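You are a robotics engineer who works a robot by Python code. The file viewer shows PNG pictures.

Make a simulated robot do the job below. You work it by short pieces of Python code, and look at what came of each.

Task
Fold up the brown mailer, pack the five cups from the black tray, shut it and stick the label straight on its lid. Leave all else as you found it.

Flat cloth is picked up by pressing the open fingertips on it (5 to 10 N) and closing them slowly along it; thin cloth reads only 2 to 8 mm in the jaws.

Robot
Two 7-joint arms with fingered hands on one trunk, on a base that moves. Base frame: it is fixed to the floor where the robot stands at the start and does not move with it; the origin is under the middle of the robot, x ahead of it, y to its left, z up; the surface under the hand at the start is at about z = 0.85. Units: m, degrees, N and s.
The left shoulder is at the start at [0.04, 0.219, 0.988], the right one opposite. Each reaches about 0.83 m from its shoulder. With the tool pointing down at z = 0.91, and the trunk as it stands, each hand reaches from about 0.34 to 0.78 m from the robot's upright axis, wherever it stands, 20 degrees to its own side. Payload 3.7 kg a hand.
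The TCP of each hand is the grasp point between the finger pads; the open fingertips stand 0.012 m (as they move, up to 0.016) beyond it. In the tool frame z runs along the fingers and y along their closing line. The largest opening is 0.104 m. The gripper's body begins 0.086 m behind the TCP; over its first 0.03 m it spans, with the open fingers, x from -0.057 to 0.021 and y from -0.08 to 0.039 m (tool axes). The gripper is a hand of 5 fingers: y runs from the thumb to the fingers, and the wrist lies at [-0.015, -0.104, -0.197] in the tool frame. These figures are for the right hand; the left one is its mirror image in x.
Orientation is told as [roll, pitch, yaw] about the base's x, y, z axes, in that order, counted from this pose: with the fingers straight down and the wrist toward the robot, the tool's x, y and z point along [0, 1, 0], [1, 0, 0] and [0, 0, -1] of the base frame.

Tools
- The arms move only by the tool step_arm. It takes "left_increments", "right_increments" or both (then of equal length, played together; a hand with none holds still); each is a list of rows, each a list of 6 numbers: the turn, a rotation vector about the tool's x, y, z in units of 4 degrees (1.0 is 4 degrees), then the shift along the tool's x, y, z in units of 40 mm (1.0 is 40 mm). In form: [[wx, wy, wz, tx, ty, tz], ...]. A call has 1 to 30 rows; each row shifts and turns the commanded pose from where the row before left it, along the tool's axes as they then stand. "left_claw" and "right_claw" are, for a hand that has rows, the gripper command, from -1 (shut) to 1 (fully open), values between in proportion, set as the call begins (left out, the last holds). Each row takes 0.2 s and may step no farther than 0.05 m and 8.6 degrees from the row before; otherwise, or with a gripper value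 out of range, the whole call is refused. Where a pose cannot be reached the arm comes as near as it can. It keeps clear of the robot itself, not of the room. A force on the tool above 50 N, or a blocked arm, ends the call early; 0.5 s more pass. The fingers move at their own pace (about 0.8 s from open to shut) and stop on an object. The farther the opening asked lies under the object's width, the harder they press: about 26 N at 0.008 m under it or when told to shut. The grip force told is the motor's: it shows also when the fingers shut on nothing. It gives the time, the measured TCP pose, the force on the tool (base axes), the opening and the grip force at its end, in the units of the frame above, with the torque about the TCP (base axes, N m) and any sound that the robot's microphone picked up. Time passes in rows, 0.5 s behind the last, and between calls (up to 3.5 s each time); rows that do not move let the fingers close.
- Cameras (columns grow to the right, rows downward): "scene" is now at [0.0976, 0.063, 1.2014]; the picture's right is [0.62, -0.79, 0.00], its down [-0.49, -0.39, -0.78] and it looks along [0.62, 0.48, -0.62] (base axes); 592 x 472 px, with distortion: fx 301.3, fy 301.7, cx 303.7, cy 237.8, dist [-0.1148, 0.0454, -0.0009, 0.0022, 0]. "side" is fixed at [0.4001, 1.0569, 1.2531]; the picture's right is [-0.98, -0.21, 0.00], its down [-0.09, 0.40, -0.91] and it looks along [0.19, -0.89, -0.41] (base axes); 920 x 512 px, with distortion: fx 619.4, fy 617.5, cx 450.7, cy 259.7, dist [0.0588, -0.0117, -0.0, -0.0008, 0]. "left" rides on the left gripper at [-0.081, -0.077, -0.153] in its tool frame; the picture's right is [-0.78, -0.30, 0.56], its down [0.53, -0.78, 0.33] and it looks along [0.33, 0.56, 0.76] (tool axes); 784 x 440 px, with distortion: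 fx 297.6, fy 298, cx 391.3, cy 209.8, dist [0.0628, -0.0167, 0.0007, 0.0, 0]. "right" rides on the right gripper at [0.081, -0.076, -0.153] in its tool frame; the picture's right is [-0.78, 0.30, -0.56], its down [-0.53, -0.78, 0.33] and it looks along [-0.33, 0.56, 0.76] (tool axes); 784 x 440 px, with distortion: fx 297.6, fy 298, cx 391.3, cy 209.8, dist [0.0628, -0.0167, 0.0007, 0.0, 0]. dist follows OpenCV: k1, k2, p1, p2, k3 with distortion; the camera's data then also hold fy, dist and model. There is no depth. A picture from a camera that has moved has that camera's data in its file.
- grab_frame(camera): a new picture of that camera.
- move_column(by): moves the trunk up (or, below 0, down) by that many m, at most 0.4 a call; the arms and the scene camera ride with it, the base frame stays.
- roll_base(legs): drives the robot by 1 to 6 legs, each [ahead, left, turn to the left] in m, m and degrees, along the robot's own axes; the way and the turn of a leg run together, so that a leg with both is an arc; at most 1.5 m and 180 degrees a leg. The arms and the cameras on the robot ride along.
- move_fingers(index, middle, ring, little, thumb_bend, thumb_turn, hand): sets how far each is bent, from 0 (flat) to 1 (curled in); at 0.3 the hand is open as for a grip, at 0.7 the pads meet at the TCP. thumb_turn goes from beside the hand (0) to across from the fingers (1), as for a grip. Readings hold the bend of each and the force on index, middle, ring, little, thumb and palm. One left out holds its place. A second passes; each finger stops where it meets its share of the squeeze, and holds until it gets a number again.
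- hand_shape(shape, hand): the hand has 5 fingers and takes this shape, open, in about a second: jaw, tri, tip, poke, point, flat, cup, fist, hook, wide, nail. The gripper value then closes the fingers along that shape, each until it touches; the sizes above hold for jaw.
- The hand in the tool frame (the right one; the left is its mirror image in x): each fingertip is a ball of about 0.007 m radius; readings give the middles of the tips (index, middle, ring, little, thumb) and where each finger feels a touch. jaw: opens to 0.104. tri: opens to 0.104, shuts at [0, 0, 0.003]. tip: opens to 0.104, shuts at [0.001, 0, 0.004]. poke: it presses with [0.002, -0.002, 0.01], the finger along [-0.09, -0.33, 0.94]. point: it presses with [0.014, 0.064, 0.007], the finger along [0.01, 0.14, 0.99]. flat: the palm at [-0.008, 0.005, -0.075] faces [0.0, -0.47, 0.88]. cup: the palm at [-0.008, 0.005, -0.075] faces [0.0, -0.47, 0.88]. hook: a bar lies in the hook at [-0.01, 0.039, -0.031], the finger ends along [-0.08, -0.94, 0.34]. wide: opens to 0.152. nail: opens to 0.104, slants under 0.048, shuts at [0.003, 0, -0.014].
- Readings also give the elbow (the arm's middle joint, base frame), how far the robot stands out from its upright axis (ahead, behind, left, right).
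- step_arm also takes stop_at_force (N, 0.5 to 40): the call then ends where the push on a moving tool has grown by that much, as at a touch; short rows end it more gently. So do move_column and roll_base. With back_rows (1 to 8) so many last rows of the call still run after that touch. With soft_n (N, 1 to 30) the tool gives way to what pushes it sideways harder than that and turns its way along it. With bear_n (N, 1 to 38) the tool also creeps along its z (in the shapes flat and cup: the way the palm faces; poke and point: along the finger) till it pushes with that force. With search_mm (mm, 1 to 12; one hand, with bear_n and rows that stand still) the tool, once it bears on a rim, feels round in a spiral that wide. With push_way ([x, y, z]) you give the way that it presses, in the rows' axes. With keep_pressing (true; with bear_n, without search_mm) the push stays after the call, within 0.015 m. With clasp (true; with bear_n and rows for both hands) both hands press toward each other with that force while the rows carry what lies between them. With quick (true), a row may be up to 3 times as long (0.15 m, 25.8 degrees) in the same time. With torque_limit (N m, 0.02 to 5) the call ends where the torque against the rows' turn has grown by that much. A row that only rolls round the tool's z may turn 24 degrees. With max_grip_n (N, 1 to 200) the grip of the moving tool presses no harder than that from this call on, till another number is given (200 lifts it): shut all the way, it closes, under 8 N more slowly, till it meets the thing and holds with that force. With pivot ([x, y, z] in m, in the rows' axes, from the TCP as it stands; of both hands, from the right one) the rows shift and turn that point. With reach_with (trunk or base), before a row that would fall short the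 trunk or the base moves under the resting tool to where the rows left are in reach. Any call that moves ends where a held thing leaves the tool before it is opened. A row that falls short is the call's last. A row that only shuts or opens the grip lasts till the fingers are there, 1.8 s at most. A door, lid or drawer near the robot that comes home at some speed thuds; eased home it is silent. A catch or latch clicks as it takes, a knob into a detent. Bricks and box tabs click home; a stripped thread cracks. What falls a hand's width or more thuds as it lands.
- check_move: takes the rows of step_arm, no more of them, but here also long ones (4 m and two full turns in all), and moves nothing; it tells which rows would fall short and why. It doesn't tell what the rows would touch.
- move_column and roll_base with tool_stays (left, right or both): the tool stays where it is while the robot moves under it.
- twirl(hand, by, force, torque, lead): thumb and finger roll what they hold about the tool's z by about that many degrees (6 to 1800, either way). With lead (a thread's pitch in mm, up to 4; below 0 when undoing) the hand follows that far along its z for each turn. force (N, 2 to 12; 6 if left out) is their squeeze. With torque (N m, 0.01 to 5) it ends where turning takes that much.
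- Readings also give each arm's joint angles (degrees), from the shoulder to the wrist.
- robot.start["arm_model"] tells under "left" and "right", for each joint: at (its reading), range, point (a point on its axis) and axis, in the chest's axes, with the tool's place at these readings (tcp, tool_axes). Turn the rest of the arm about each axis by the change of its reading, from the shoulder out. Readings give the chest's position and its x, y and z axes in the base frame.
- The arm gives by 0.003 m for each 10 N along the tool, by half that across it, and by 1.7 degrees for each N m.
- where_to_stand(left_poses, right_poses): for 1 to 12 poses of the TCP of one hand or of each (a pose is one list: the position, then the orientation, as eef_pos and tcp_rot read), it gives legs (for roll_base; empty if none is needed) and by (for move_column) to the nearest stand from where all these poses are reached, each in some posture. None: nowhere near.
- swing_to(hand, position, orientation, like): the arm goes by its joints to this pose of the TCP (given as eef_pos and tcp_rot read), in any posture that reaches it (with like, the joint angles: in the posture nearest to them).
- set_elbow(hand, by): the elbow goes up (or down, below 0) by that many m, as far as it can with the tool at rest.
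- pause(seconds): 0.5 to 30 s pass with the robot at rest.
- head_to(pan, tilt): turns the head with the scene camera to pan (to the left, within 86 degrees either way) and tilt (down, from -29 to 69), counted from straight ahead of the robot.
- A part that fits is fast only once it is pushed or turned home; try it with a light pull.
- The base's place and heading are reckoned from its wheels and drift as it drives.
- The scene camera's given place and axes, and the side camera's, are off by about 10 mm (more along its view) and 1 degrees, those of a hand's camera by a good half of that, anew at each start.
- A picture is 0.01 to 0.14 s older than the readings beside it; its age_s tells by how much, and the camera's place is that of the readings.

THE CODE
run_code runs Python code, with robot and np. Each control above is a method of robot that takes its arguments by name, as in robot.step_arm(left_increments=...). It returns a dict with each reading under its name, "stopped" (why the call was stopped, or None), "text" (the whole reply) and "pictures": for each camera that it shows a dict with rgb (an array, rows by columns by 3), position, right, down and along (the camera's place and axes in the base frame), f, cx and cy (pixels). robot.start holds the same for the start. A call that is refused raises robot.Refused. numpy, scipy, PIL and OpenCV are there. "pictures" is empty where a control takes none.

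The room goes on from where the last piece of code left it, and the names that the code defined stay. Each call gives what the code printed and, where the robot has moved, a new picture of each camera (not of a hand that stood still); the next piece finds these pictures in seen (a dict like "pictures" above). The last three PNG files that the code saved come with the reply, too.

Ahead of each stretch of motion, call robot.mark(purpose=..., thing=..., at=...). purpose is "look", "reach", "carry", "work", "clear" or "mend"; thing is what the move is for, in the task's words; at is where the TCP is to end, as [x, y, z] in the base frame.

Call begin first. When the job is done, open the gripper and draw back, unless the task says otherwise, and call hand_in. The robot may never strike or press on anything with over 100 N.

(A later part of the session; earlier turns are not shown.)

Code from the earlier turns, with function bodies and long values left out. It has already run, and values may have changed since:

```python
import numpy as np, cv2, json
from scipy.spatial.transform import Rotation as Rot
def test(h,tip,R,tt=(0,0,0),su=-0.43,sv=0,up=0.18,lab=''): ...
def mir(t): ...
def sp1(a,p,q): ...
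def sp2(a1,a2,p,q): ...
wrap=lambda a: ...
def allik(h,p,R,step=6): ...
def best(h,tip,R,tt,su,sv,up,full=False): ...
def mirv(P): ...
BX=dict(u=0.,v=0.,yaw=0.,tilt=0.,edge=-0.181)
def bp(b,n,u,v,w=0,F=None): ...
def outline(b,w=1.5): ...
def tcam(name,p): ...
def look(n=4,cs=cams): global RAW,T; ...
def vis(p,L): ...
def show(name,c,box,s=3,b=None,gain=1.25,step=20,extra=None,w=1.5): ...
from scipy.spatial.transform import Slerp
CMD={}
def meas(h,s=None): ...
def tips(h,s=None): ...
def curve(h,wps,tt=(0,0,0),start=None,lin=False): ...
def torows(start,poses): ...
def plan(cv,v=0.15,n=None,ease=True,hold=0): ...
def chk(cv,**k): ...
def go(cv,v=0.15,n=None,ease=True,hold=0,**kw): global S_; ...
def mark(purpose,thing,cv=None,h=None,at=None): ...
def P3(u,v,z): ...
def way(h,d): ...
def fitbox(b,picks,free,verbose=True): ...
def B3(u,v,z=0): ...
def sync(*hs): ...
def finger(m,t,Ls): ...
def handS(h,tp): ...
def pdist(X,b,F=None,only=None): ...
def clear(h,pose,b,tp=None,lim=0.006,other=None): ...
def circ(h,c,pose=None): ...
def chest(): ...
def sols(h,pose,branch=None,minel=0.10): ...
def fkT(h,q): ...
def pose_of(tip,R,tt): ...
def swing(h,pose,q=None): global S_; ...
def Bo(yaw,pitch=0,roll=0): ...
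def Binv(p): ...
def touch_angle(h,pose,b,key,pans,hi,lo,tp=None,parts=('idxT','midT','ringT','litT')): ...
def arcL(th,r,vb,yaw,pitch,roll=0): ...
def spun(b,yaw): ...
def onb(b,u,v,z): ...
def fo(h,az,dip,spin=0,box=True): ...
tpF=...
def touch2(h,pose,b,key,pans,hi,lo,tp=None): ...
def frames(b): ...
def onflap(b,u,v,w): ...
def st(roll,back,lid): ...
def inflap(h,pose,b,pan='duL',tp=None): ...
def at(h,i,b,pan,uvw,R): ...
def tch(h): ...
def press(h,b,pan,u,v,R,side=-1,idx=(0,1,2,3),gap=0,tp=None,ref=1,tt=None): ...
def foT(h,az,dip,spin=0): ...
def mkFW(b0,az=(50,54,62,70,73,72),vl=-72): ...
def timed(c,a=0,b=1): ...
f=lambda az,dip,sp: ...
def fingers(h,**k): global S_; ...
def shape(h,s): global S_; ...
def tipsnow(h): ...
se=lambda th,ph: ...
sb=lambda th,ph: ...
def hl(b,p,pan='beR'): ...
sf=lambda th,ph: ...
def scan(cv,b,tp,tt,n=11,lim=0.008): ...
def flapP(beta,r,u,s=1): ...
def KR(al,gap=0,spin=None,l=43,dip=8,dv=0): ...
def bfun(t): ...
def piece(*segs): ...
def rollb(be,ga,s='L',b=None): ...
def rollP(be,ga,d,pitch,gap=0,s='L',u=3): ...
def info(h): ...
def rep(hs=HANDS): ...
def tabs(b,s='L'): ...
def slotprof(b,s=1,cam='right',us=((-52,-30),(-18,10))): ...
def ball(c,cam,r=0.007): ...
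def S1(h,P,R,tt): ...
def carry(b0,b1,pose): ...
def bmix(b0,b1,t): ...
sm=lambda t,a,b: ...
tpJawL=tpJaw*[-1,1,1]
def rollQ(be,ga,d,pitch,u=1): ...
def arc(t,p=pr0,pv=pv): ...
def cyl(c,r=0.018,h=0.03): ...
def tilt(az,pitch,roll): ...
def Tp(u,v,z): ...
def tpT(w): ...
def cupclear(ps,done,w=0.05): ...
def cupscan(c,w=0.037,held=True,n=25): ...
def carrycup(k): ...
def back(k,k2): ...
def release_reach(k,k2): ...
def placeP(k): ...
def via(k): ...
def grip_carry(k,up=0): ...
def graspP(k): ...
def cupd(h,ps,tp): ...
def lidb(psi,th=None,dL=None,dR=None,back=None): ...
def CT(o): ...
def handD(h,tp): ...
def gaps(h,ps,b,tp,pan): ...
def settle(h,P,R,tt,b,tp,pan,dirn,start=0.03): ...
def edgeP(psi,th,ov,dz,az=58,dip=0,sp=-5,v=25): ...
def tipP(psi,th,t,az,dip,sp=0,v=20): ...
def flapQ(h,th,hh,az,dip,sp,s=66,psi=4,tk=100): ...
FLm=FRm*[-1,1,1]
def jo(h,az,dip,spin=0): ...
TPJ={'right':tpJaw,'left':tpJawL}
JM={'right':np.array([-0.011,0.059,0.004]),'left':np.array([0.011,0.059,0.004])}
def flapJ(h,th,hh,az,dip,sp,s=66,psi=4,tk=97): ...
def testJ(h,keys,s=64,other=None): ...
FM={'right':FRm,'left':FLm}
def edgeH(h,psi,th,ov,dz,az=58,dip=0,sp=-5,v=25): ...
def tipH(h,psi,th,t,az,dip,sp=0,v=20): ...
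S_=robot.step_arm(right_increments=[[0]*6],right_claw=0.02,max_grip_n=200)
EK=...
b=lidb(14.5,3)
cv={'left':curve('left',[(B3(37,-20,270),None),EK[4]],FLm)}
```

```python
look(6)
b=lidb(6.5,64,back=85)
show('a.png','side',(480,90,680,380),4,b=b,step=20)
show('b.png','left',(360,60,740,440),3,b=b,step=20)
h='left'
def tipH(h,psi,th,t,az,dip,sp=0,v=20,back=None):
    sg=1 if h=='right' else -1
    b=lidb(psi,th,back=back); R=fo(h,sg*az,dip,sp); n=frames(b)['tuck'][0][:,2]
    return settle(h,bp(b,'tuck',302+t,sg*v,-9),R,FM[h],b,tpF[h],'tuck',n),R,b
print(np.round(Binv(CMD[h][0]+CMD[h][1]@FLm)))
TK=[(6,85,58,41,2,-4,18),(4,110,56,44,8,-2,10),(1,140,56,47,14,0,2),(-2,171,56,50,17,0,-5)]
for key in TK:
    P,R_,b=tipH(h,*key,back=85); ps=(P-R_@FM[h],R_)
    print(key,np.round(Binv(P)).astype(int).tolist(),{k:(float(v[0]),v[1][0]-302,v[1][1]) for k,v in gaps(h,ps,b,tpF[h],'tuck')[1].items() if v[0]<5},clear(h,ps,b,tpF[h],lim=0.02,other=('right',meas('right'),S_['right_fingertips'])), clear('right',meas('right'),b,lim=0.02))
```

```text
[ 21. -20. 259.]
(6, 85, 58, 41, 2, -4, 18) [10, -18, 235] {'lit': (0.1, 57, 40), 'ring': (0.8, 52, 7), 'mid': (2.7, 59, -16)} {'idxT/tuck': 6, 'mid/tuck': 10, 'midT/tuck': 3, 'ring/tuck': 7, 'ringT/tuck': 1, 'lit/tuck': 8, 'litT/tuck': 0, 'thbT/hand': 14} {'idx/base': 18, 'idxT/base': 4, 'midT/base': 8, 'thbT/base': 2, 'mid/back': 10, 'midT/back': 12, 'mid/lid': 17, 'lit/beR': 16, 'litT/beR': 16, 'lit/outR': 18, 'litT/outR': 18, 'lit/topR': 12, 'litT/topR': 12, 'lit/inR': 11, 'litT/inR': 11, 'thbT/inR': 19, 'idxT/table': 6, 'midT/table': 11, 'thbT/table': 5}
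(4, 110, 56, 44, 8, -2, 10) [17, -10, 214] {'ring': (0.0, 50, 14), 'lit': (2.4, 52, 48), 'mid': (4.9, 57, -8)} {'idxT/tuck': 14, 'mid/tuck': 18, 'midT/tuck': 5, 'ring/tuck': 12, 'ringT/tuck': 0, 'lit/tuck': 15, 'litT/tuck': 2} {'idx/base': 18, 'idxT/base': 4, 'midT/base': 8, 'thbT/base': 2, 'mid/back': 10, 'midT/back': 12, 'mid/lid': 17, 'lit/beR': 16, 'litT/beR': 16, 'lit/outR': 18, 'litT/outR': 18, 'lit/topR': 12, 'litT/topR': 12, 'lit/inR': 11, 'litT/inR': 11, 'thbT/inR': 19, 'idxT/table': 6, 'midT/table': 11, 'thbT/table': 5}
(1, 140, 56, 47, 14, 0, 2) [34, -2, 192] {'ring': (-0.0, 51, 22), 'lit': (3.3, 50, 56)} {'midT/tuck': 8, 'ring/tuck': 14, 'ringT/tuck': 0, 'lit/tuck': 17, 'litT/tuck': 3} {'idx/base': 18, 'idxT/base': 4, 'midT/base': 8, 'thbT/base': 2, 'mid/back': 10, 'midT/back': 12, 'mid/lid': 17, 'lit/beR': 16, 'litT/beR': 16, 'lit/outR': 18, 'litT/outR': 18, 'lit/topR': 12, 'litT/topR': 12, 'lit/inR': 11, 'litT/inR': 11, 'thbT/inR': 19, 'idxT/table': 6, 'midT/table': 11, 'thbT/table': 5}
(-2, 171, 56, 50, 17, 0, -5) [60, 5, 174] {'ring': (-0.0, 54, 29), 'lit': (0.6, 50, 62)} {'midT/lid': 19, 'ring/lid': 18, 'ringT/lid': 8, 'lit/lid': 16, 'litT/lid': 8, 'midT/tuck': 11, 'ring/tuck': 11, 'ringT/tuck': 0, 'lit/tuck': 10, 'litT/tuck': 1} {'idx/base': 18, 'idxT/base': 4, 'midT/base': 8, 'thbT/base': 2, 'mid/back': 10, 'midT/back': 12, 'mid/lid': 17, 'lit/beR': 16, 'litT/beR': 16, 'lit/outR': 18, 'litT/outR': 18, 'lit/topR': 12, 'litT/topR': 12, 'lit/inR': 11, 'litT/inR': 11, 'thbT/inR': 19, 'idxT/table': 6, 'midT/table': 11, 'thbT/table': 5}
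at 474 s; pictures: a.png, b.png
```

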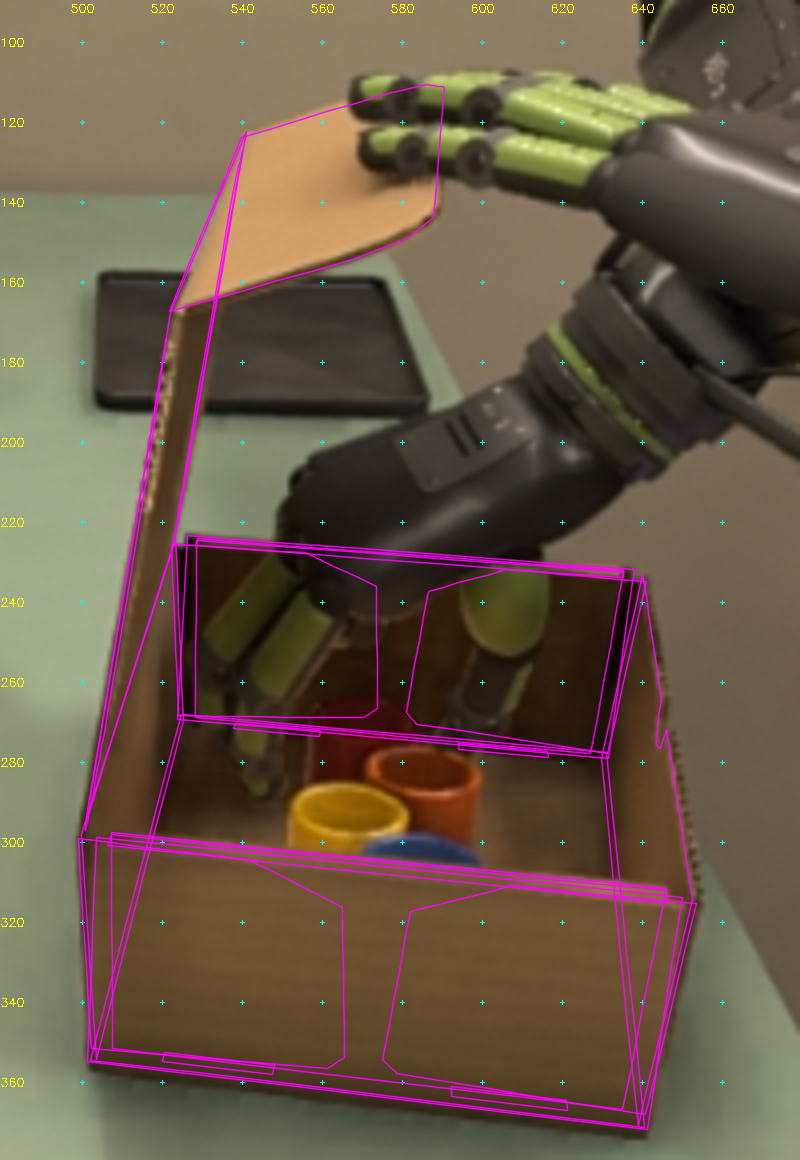

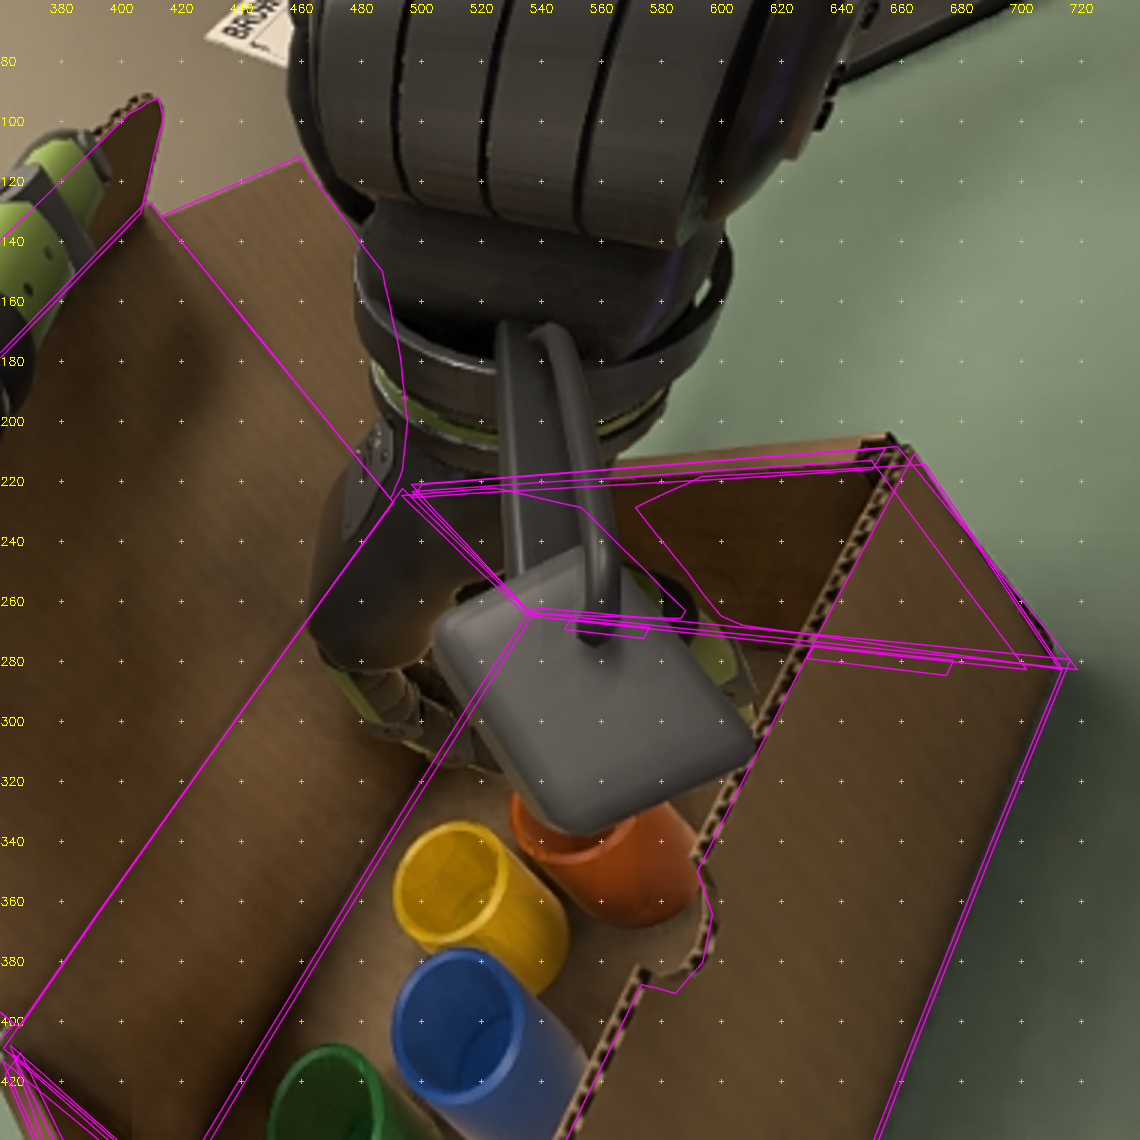

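```python
TK=[(6,85,56,41,2,-4,14),(4,110,55,44,8,-2,5),(1,140,56,47,14,0,-3),(-2,171,56,50,17,0,-8)]
cv={'left':curve('left',[tipH('left',*k,back=85)[:2] for k in TK],FLm)}
mark('work','tuck flap of the brown mailer',cv,'left')
go(cv,v=0.07,hold=1); info('left')
look(4); b=lidb(-2,171,back=85); show('a.png','side',(440,60,740,400),3,b=b,step=20); show('b.png','scene',(60,130,320,350),4,b=b,step=20)
```

```text
t 476.4 stopped: None {}
  left tcp [-64.   58.1 112.5] err [-1.1 -2.1 -2. ] 0.6deg F [-2.5  0.5  1.3] ff [0.0, 0.0, 2.1, 0.0, 0.0, 0.0] open 0.096 q [80, 52, -86, 105, 96, -29, -15] elb z 0.26
  right tcp [-65.9 -83.4  17.9] err [ 0.3  1.2 12.1] 0.8deg F [-1.9 -2.6 20.8] ff [0.0, 0.1, 0.0, 0.0, 21.3, 0.0] open 0.0539 q [79, 26, -95, 106, 35, -83, 69] elb z 0.24
[[-0.0116, 0.0955, -0.0251], [0.0118, 0.1058, -0.0188], [0.0327, 0.0932, -0.0175], [0.0564, 0.0745, -0.0347], [-0.0411, 0.057, -0.0463]] [0.0, 0.0, 0.02, 0.02, 0.7, 0.0] grip 0.0
[[34.0, 2.0, 173.0], [59.0, 7.0, 171.0], [68.0, 29.0, 165.0], [72.0, 63.0, 173.0], [-17.0, 16.0, 177.0]] [None, None, [0.0364, 0.1003, -0.019], None, None] {}
at 476 s; pictures: scene, left, side, a.png, b.png
```

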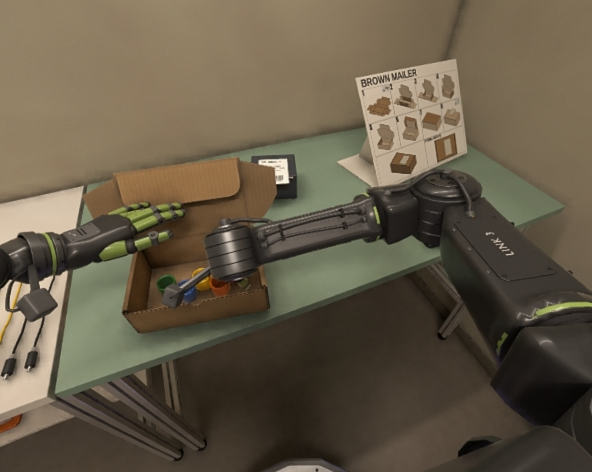

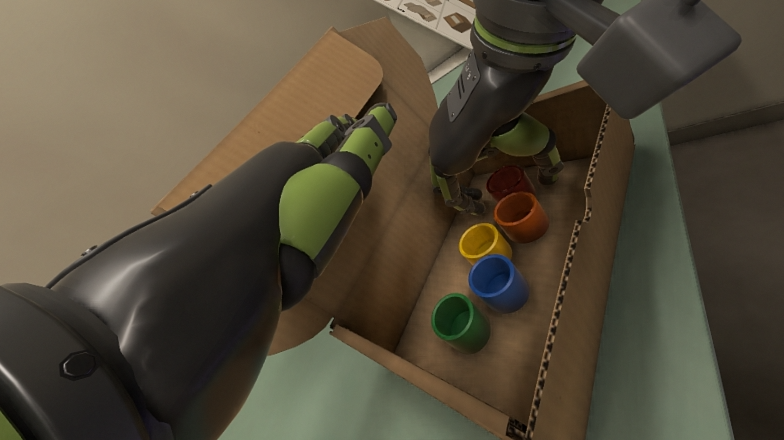

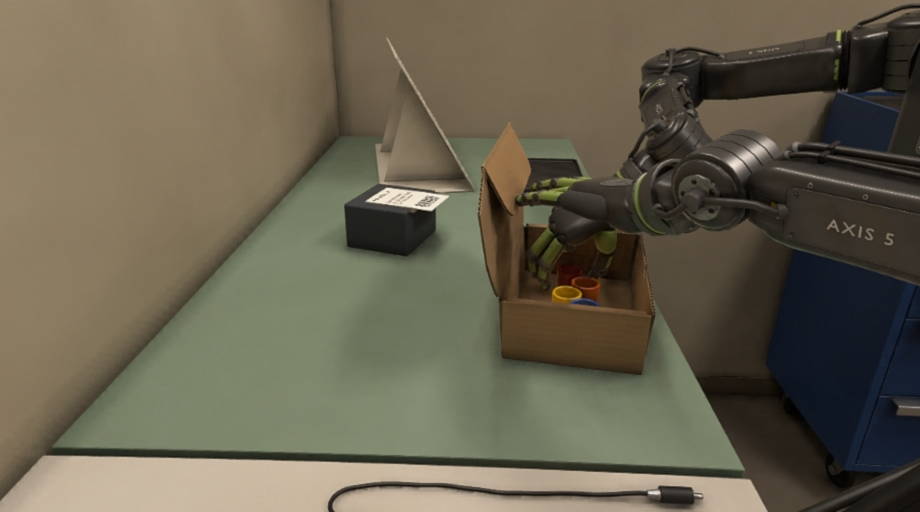

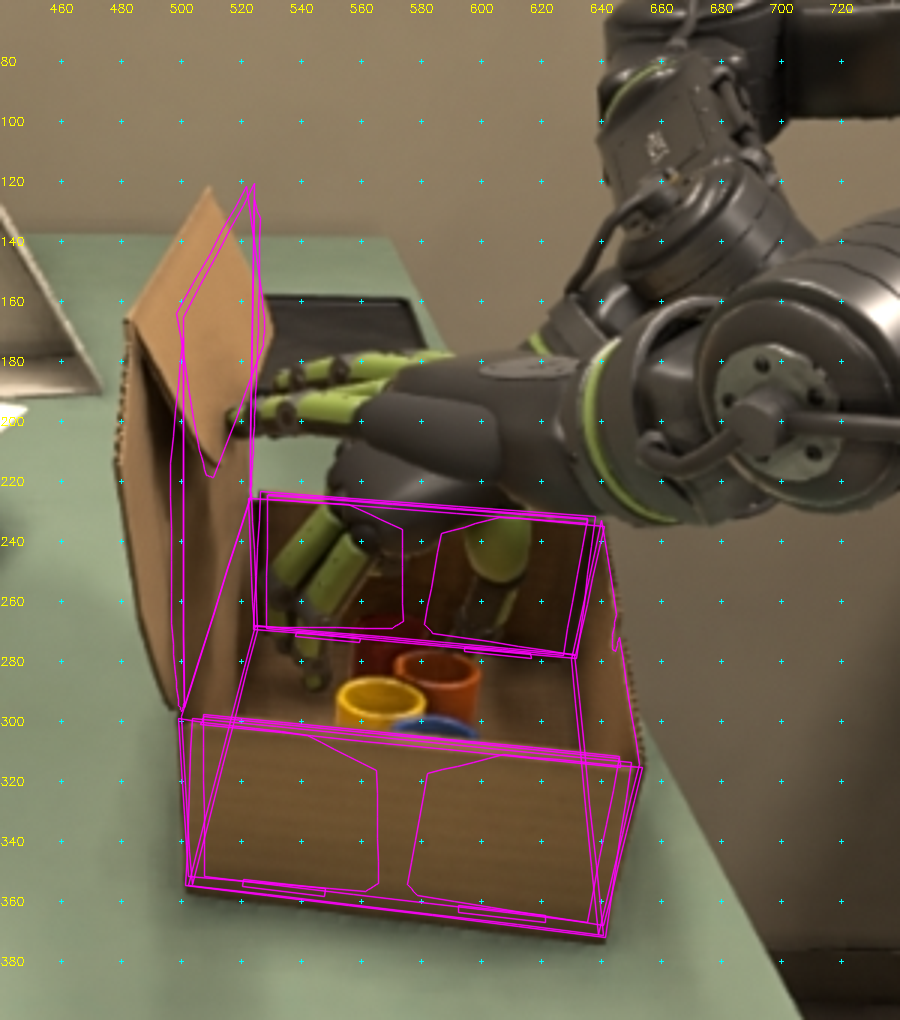

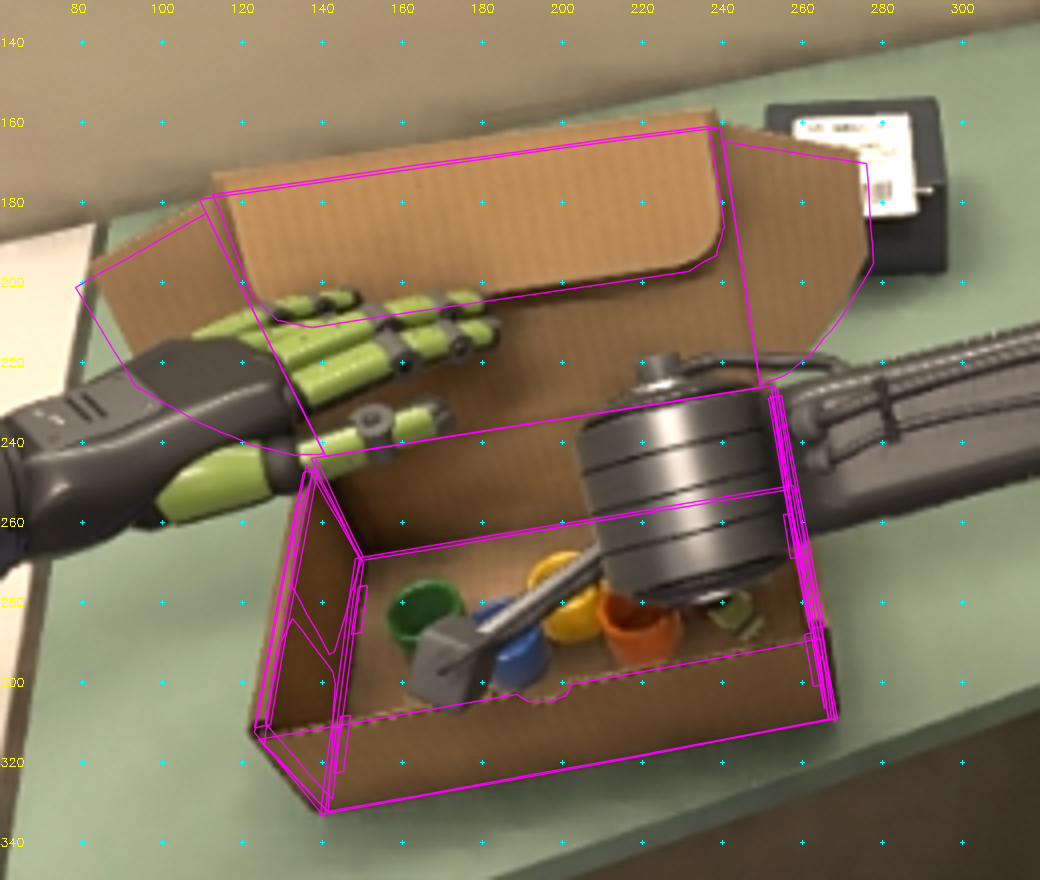

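```python
b=lidb(-9,160,back=85)
fitbox(b,[('side','tuck',302,-106,-1.5,(509,122)),('side','tuck',302,106,-1.5,(483.5,166)),('side','tuck',370,86,-1.5,(514,211)),('scene','lid',302,111,0,(112.5,173)),('scene','lid',302,-111,0,(237.5,156.5))],['lid','tuck'])
print('psi',b['lid']+b['back']-90)
from PIL import Image
Image.fromarray(robot.start['pictures']['scene']['rgb']).resize((1184,944)).save('a.png')
h='left'; BX['back']=85.; BX['lid']=5.
Rj=jo(h,88,12,5); Pj=B3(102,200,137)
R0_=CMD[h][1]; Rm=Slerp([0,1],Rot.from_matrix([R0_,Rj]))
pend=Pj-Rj@JM[h]+Rj@FLm; print(np.round(Binv(pend)))
cv={h:curve(h,[(B3(25,55,178),R0_),(B3(10,140,172),Rm(0.35).as_matrix()),(B3(60,215,155),Rm(0.75).as_matrix()),(pend,Rj)],FLm)}
scan(cv,lambda t:lidb(-9+13*sm(t,0,0.15),160-70*sm(t,0.05,0.3)),{'left':tpF['left'],'right':S_['right_fingertips']},{'left':FLm},n=13,lim=0.015)
chk(cv,v=0.15)
```

```text
{'lid': -4.4633, 'tuck': 159.9217} [ 0.2 -0.1 -1.1 -1.9  0.4  2.2 -0.1  0.6  1.4 -0.1]
psi -9.463265752935413
[150. 223. 147.]
0.00 l [60, 8, 174] {'midT/tuck': 9, 'ring/tuck': 13, 'ringT/tuck': 0, 'lit/tuck': 14, 'litT/tuck': 2} 39
0.08 l [37, 33, 177] {'ringT/tuck': 8, 'litT/tuck': 10} 35
0.17 l [24, 59, 178] {'mid/tuck': 5, 'midT/tuck': -8, 'ring/tuck': -3, 'ringT/tuck': -8, 'lit/tuck': 12, 'litT/tuck': 6} 34
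0.25 l [19, 86, 177] {} 36
0.33 l [15, 111, 175] {} 37
0.42 l [11, 135, 173] {} 39
0.50 l [11, 156, 170] {} 41
0.58 l [20, 181, 165] {} 46
0.67 l [36, 202, 160] {} 49
0.75 l [56, 214, 156] {} 46
0.83 l [81, 218, 152] {} 48
0.92 l [112, 222, 149] {} 50
1.00 l [150, 223, 147] {} 49
rows 16 every row is in reach
left fingertips at the last pose, as now bent (base frame): [[0.534, 0.542, 1.014], [0.545, 0.541, 0.991], [0.534, 0.545, 0.97], [0.516, 0.566, 0.948], [0.492, 0.557, 1.044]]
at 476 s; pictures: scene, side, a.png
```

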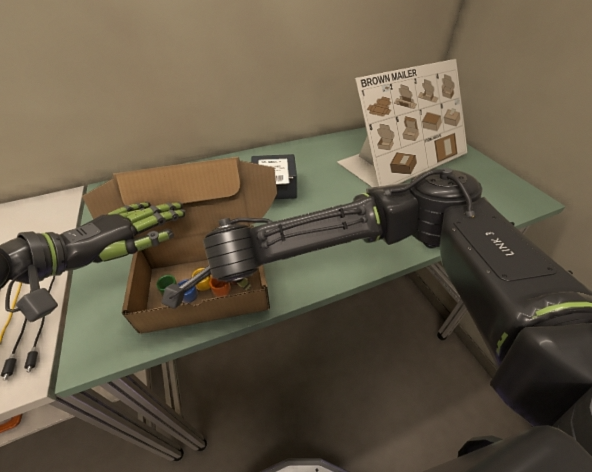

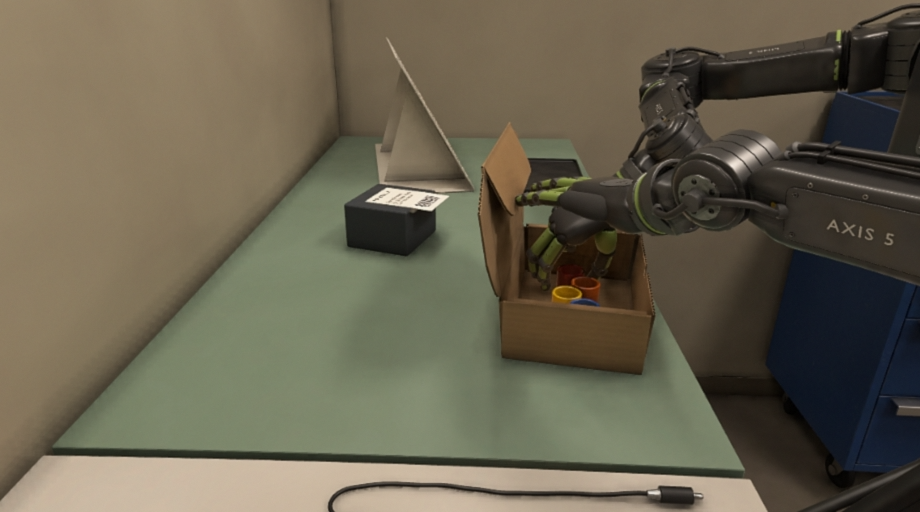

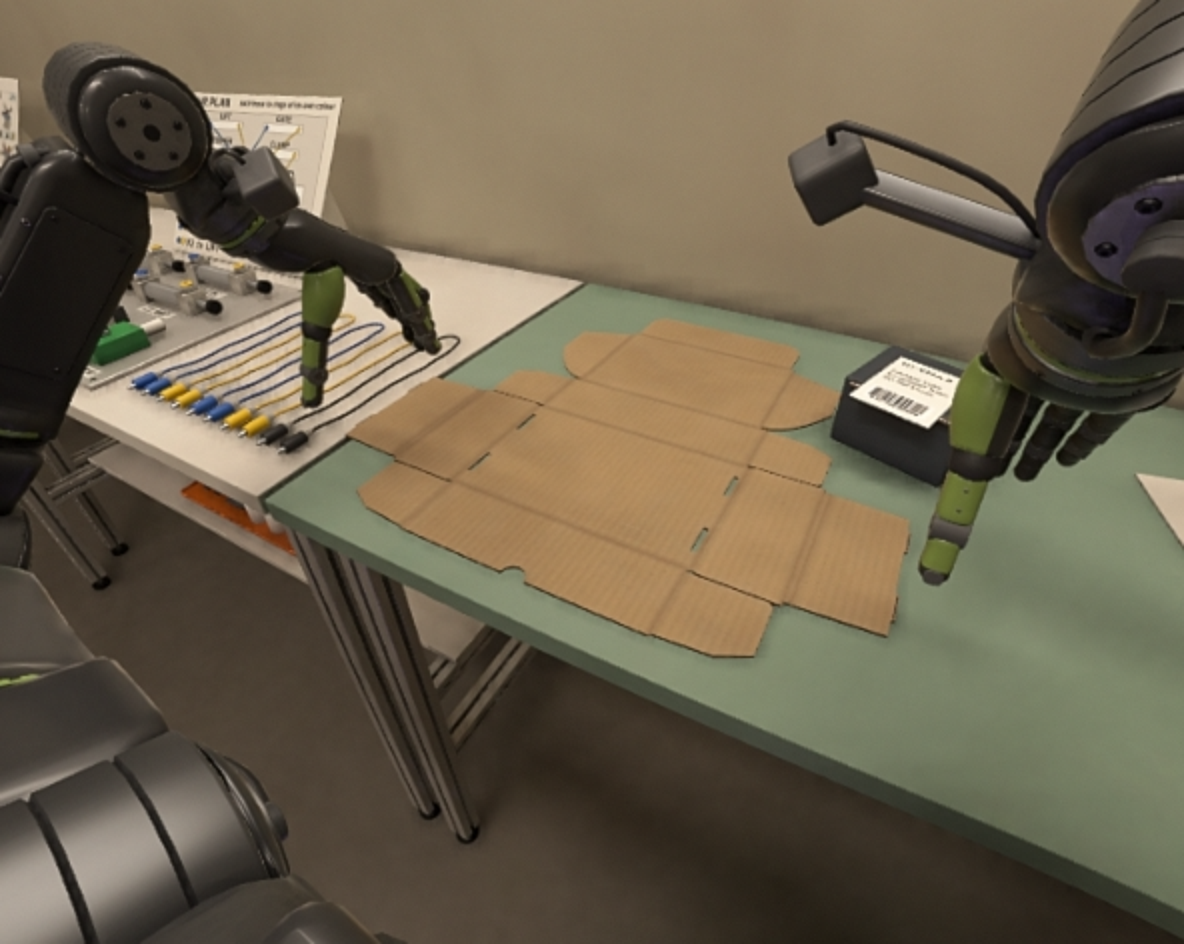

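```python
Pj=B3(92,202,137); pend=Pj-Rj@JM[h]+Rj@FLm
cv={h:curve(h,[(B3(22,52,180),R0_),(B3(8,140,172),Rm(0.35).as_matrix()),(B3(55,213,155),Rm(0.75).as_matrix()),(pend,Rj)],FLm)}
mark('reach','left dust flap of the brown mailer',cv,'left')
go(cv,v=0.15); shape('left','jaw')
look(4); b=lidb(0,90); show('a.png','side',(440,60,740,400),3,b=b,step=20); show('b.png','scene',(20,130,320,350),3.5,b=b,step=20); show('c.png','left',(0,0,784,440),1.5,b=b,step=50)
```

```text
t 480.1 stopped: None {}
  left tcp [ -6.2 181.4 139. ] err [-2.4 -2.1 -4.5] 0.5deg F [-0.6 -0.6  0.2] ff [0.0, 0.1, 0.1, 0.0, 0.0, 0.1] open 0.096 q [49, 51, -49, 72, 146, -49, -6] elb z 0.17
  right tcp [-65.7 -83.   18.1] err [ 0.6  1.5 12.3] 0.8deg F [-2.4 -1.  21. ] ff [0.0, 0.0, 0.0, 0.0, 20.8, 0.1] open 0.0535 q [79, 26, -95, 106, 35, -83, 69] elb z 0.24
t 481.0 stopped: None {}
  left tcp [ -6.4 183.5 141.4] err [-2.6 -0.1 -2.1] 0.5deg F [-0.5  0.7  0.9] ff [0.0, 0.1, 0.0, 0.0, 0.0, 0.0] open 0.1001 q [49, 51, -49, 72, 146, -48, -6] elb z 0.17
[[-0.0056, 0.0592, 0.0023], [0.0108, 0.0614, 0.0041], [0.0279, 0.0636, -0.001], [0.0448, 0.0597, -0.0217], [-0.0066, -0.0541, 0.0026]] [0.29, 0.29, 0.28, 0.25, 0.32, 0.92]
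at 481 s; pictures: scene, left, side, a.png, b.png, c.png
```

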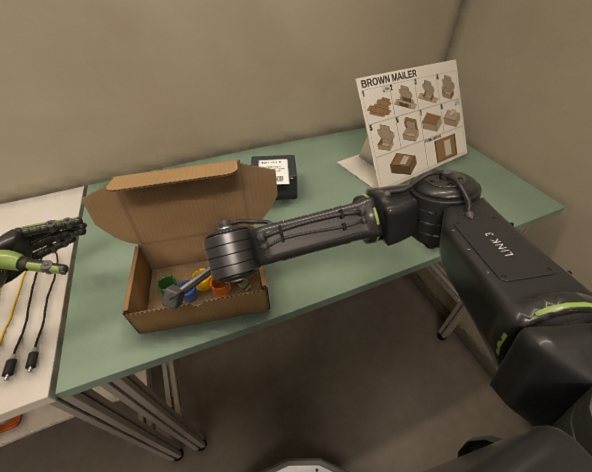

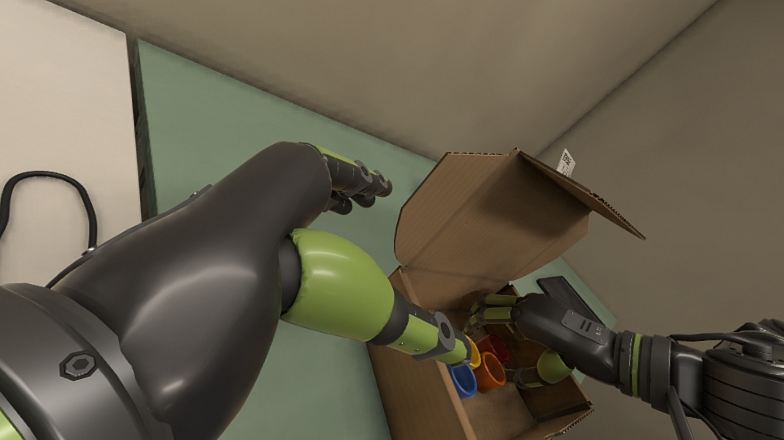

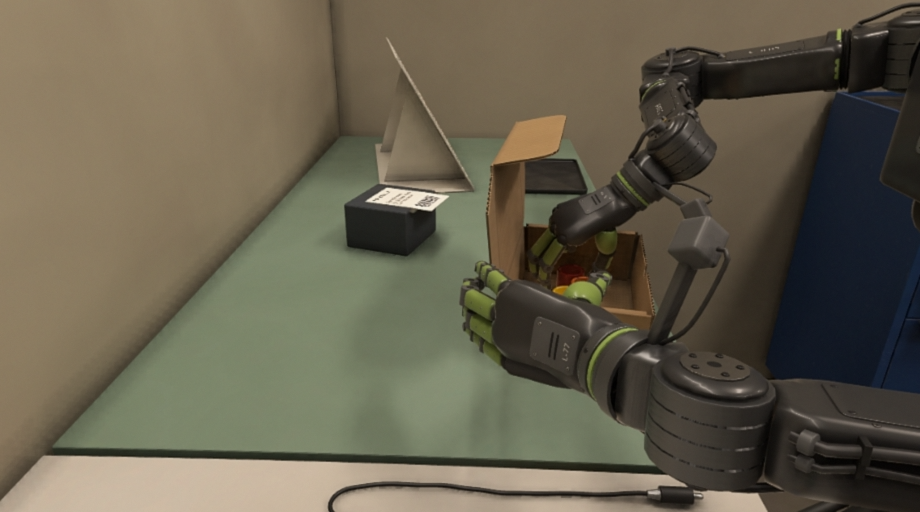

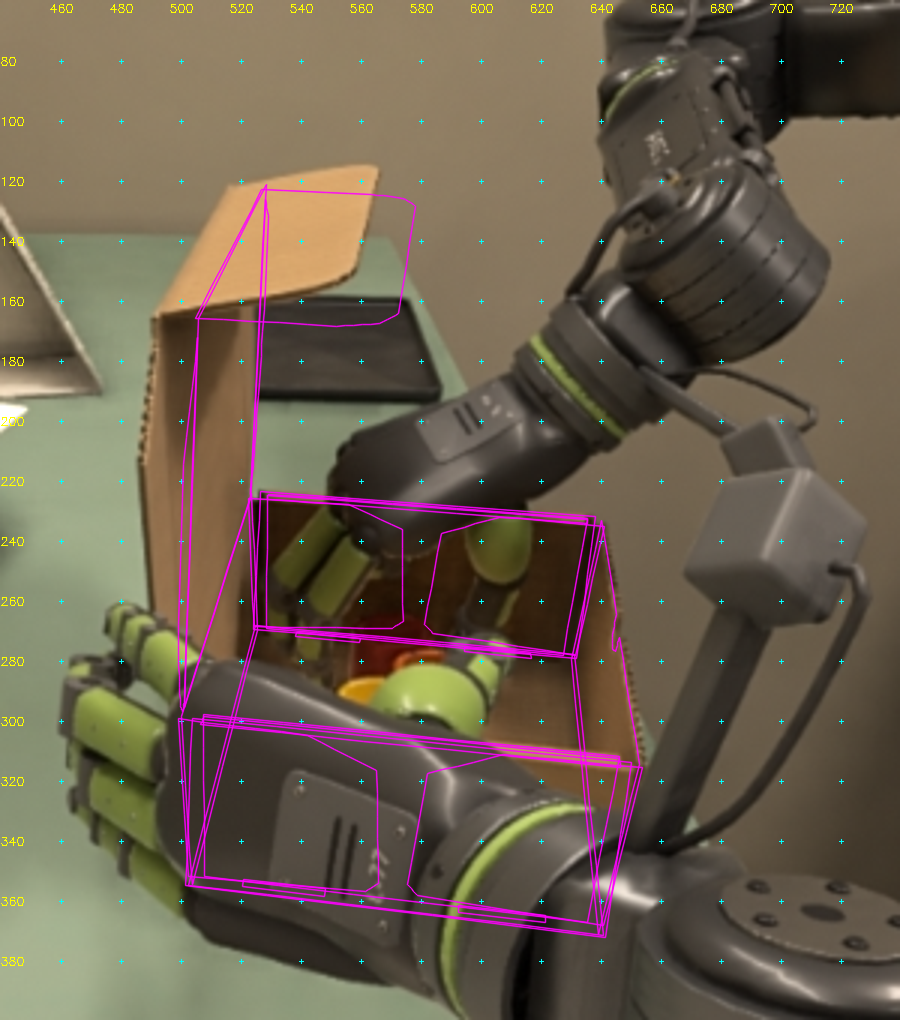

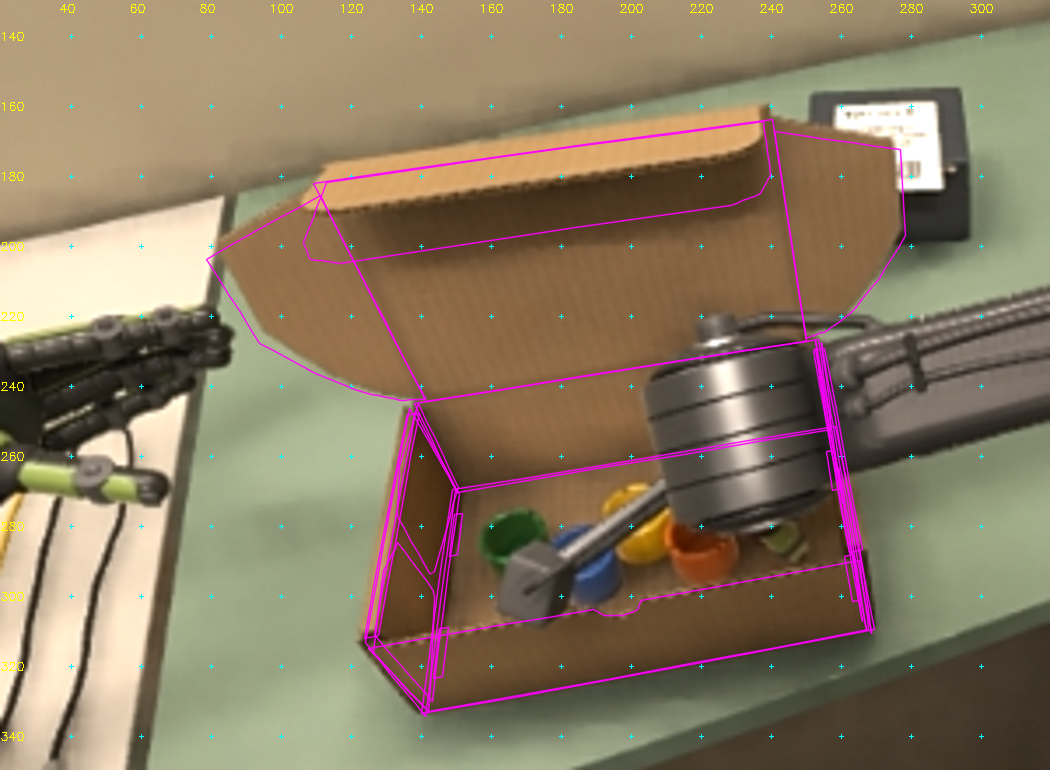

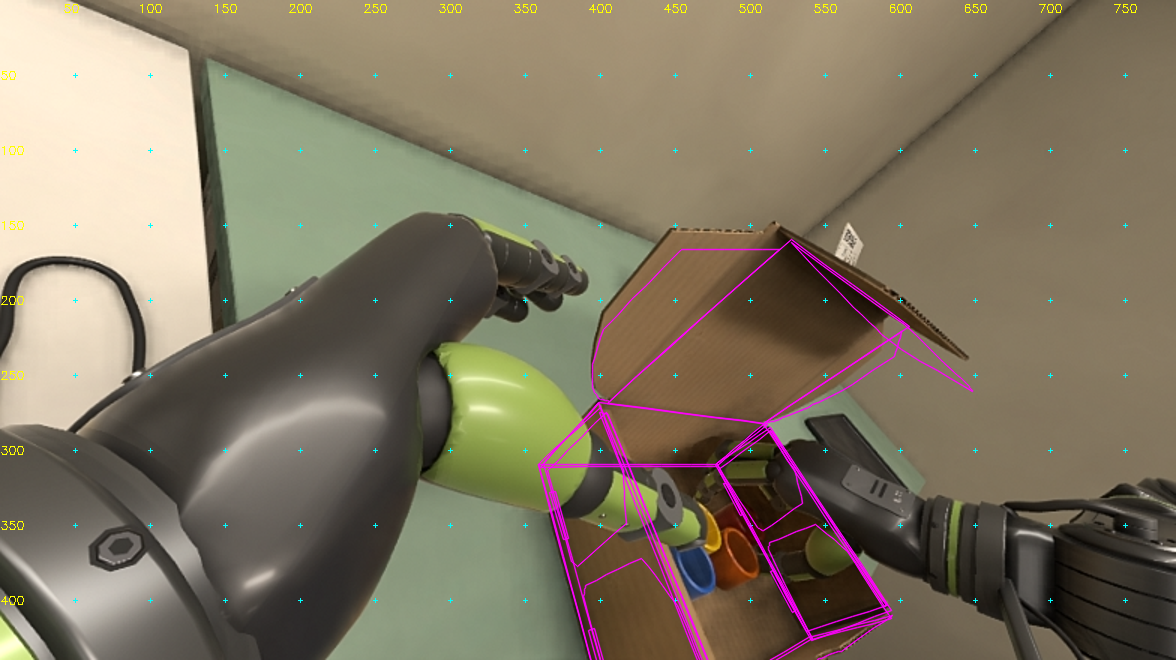

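```python
b=lidb(-5,81)
fitbox(b,[('side','tuck',302,-106,-1.5,(516,121.5)),('side','tuck',302,106,-1.5,(492.5,164)),('side','tuck',368,-92,-1.5,(564.5,115.5)),('side','tuck',368,92,-1.5,(558,149)),('side','duL',272,175,0,(487.5,212)),('left','duL',272,175,0,(447,153)),('left','lid',302,111,0,(516,149)),('left','tuck',370,-86,0,(645,238))],['lid','tuck','duL'])
print('psi',b['lid']+b['back']-90); BX.update(b)
def flapJ(h,th,hh,az,dip,sp,s=66,psi=4,tk=None):
    sd='R' if h=='right' else 'L'; sg=-1 if h=='right' else 1; n_='du'+sd
    b=lidb(psi,tk); b[n_]=th; R=jo(h,az,dip,sp); n=frames(b)[n_][0][:,2]
    return settle(h,bp(b,n_,151+s,sg*(111+hh),-9),R,JM[h],b,TPJ[h],n_,n),R,b
KJ=[(4,48,88,12,5,-5),(20,49,85,12,5,5),(50,51,82,12,5,4),(90,52,77,12,5,0),(130,53,72,12,5,-5),(160,53,67,12,5,-8),(176,53,65,12,5,-10)]
testJ('left',KJ,s=58,other=('right',meas('right'),S_['right_fingertips']))
show('a.png','left',(340,120,680,320),3.5,b=BX,step=20)
```

```text
{'lid': -0.1889, 'tuck': 83.7525, 'duL': 4.3924} [ 0.4 -1.  -1.  -1.4  1.2 -0.9 -1.6  1.   0.1  1.5 -1.9  1.4 -1.2 -1.1
  4.6  2.9]
psi -5.188863694806017
4 [97, 160, 132] {'idx': (0.1, 75, 46), 'mid': (3.1, 58, 48), 'ring': (7.7, 43, 55)} {} [(46, [37, 38, -24, 76, 118, -54, 8])]
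20 [71, 160, 132] {'idx': (-0.0, 75, 46), 'mid': (0.7, 58, 49), 'ring': (4.6, 42, 56)} {} [(45, [31, 44, -24, 87, 119, -46, 12])]
50 [48, 152, 130] {'idx': (0.0, 75, 49), 'mid': (2.0, 58, 51)} {} [(47, [25, 48, -24, 97, 117, -37, 16])]
90 [32, 123, 133] {'idx': (0.0, 75, 53), 'mid': (2.8, 58, 52)} {} [(35, [82, 65, -108, 109, -113, -17, -91])]
130 [42, 84, 137] {'idx': (-0.0, 75, 56), 'mid': (0.9, 58, 53), 'ring': (5.9, 42, 47)} {} [(30, [86, 59, -114, 114, -63, -22, -138])]
160 [65, 64, 136] {'mid': (-0.0, 58, 53), 'ring': (1.2, 42, 45), 'idx': (1.5, 75, 57)} {} [(30, [44, 50, -60, 114, 5, -18, 136])]
176 [80, 59, 134] {'ring': (0.0, 42, 45), 'mid': (1.3, 58, 53), 'idx': (4.3, 74, 56)} {'idxT/lid': 8, 'mid/lid': 6, 'midT/lid': 5, 'ring/lid': 9, 'ringT/lid': 3} [(32, [44, 47, -60, 112, 3, -21, 137])]
at 481 s; pictures: a.png
```

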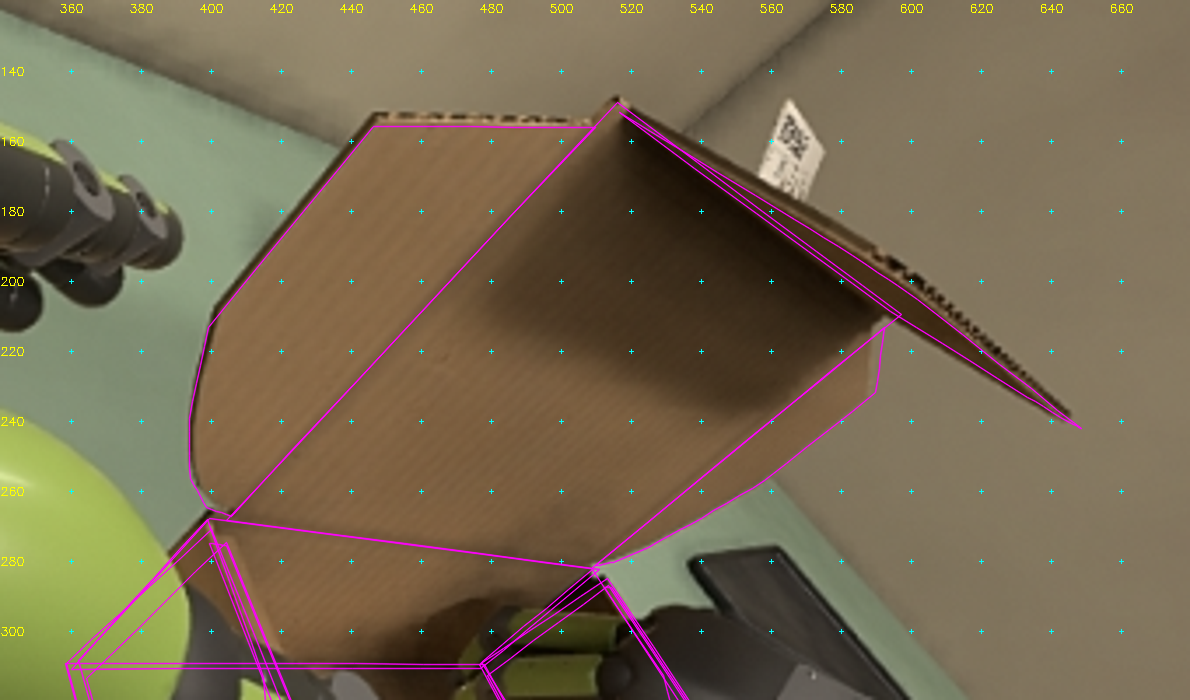

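```python
KJ=[(4,48,88,12,5,-5),(20,49,86,12,5,6),(50,51,84,12,5,6),(90,51,80,12,5,1),(130,51,76,12,5,-4),(160,51,72,12,5,-7),(176,51,69,12,5,-9)]
testJ('left',KJ,s=58,other=('right',meas('right'),S_['right_fingertips']))
h='left'; KP=[flapJ(h,*k[:5],s=58,psi=k[5])[:2] for k in KJ]
for P,R in KP[2:]:
    ss=sols(h,(P-R@JM[h],R),False); print([(round(s[0]),np.round(s[1]).astype(int).tolist()) for s in ss if s[1][2] in(-36,-48,-72)])
cv={h:curve(h,[(B3(110,185,135),None),(B3(110,163,133),None)]+KP,JM[h])}
scan({h:curve(h,[(B3(110,185,135),None),(B3(110,163,133),None),KP[0]],JM[h])},BX,{'left':tpJawL,'right':S_['right_fingertips']},JM,n=7,lim=0.012)
chk(cv,v=0.08)
```

```text
4 [97, 160, 132] {'idx': (0.1, 75, 46), 'mid': (3.1, 58, 48), 'ring': (7.7, 43, 55)} {} [(46, [37, 38, -24, 76, 118, -54, 8])]
20 [70, 160, 132] {'idx': (-0.0, 75, 46), 'mid': (0.5, 58, 49), 'ring': (4.3, 42, 56)} {} [(44, [31, 44, -24, 86, 120, -47, 11])]
50 [46, 152, 129] {'idx': (0.0, 75, 49), 'mid': (1.7, 58, 51)} {} [(44, [26, 48, -24, 95, 120, -40, 13])]
90 [32, 123, 132] {'idx': (-0.0, 75, 52), 'mid': (2.8, 58, 51)} {} [(38, [28, 55, -36, 106, 119, -22, 19])]
130 [42, 86, 136] {'idx': (0.0, 75, 54), 'mid': (0.9, 58, 51), 'ring': (5.8, 42, 45)} {} [(33, [82, 60, -108, 111, -83, -16, -120])]
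160 [65, 66, 135] {'mid': (0.0, 58, 51), 'ring': (0.8, 42, 43), 'idx': (1.5, 75, 55)} {} [(34, [49, 53, -66, 110, 10, -9, 135])]
176 [79, 61, 134] {'ring': (0.0, 42, 43), 'mid': (1.6, 58, 51), 'idx': (4.4, 74, 54)} {'idxT/lid': 8, 'mid/lid': 5, 'midT/lid': 5, 'ring/lid': 8, 'ringT/lid': 3} [(35, [45, 48, -60, 109, 14, -15, 127])]
[(31, [32, 54, -36, 95, 133, -34, 6]), (18, [39, 59, -48, 95, 146, -29, -4])]
[(38, [28, 55, -36, 106, 119, -22, 19]), (29, [36, 60, -48, 106, 135, -17, 7])]
[(33, [35, 54, -48, 111, 84, -12, 56]), (33, [27, 49, -36, 111, 82, -20, 52]), (8, [53, 60, -72, 111, -48, -1, -164])]
[(34, [36, 48, -48, 110, 48, -15, 89]), (18, [54, 54, -72, 110, -8, -9, 154])]
[(35, [36, 44, -48, 109, 34, -18, 101]), (18, [54, 51, -72, 109, -9, -14, 154])]
0.00 l [92, 202, 137] {} 50
0.17 l [102, 196, 136] {} 50
0.33 l [109, 189, 135] {} 50
0.50 l [111, 180, 135] {} 51
0.67 l [111, 168, 134] {} 52
0.83 l [109, 162, 133] {'idxT/duL': 11} 53
1.00 l [97, 160, 132] {'idx/duL': 1, 'idxT/duL': 0, 'mid/duL': 10, 'midT/duL': 3, 'ringT/duL': 8} 46
rows 15 every row is in reach
left fingertips at the last pose, as now bent (base frame): [[0.474, 0.377, 0.997], [0.477, 0.38, 0.98], [0.477, 0.389, 0.964], [0.467, 0.411, 0.952], [0.368, 0.339, 0.989]]
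at 481 s; pictures: scene, side
```

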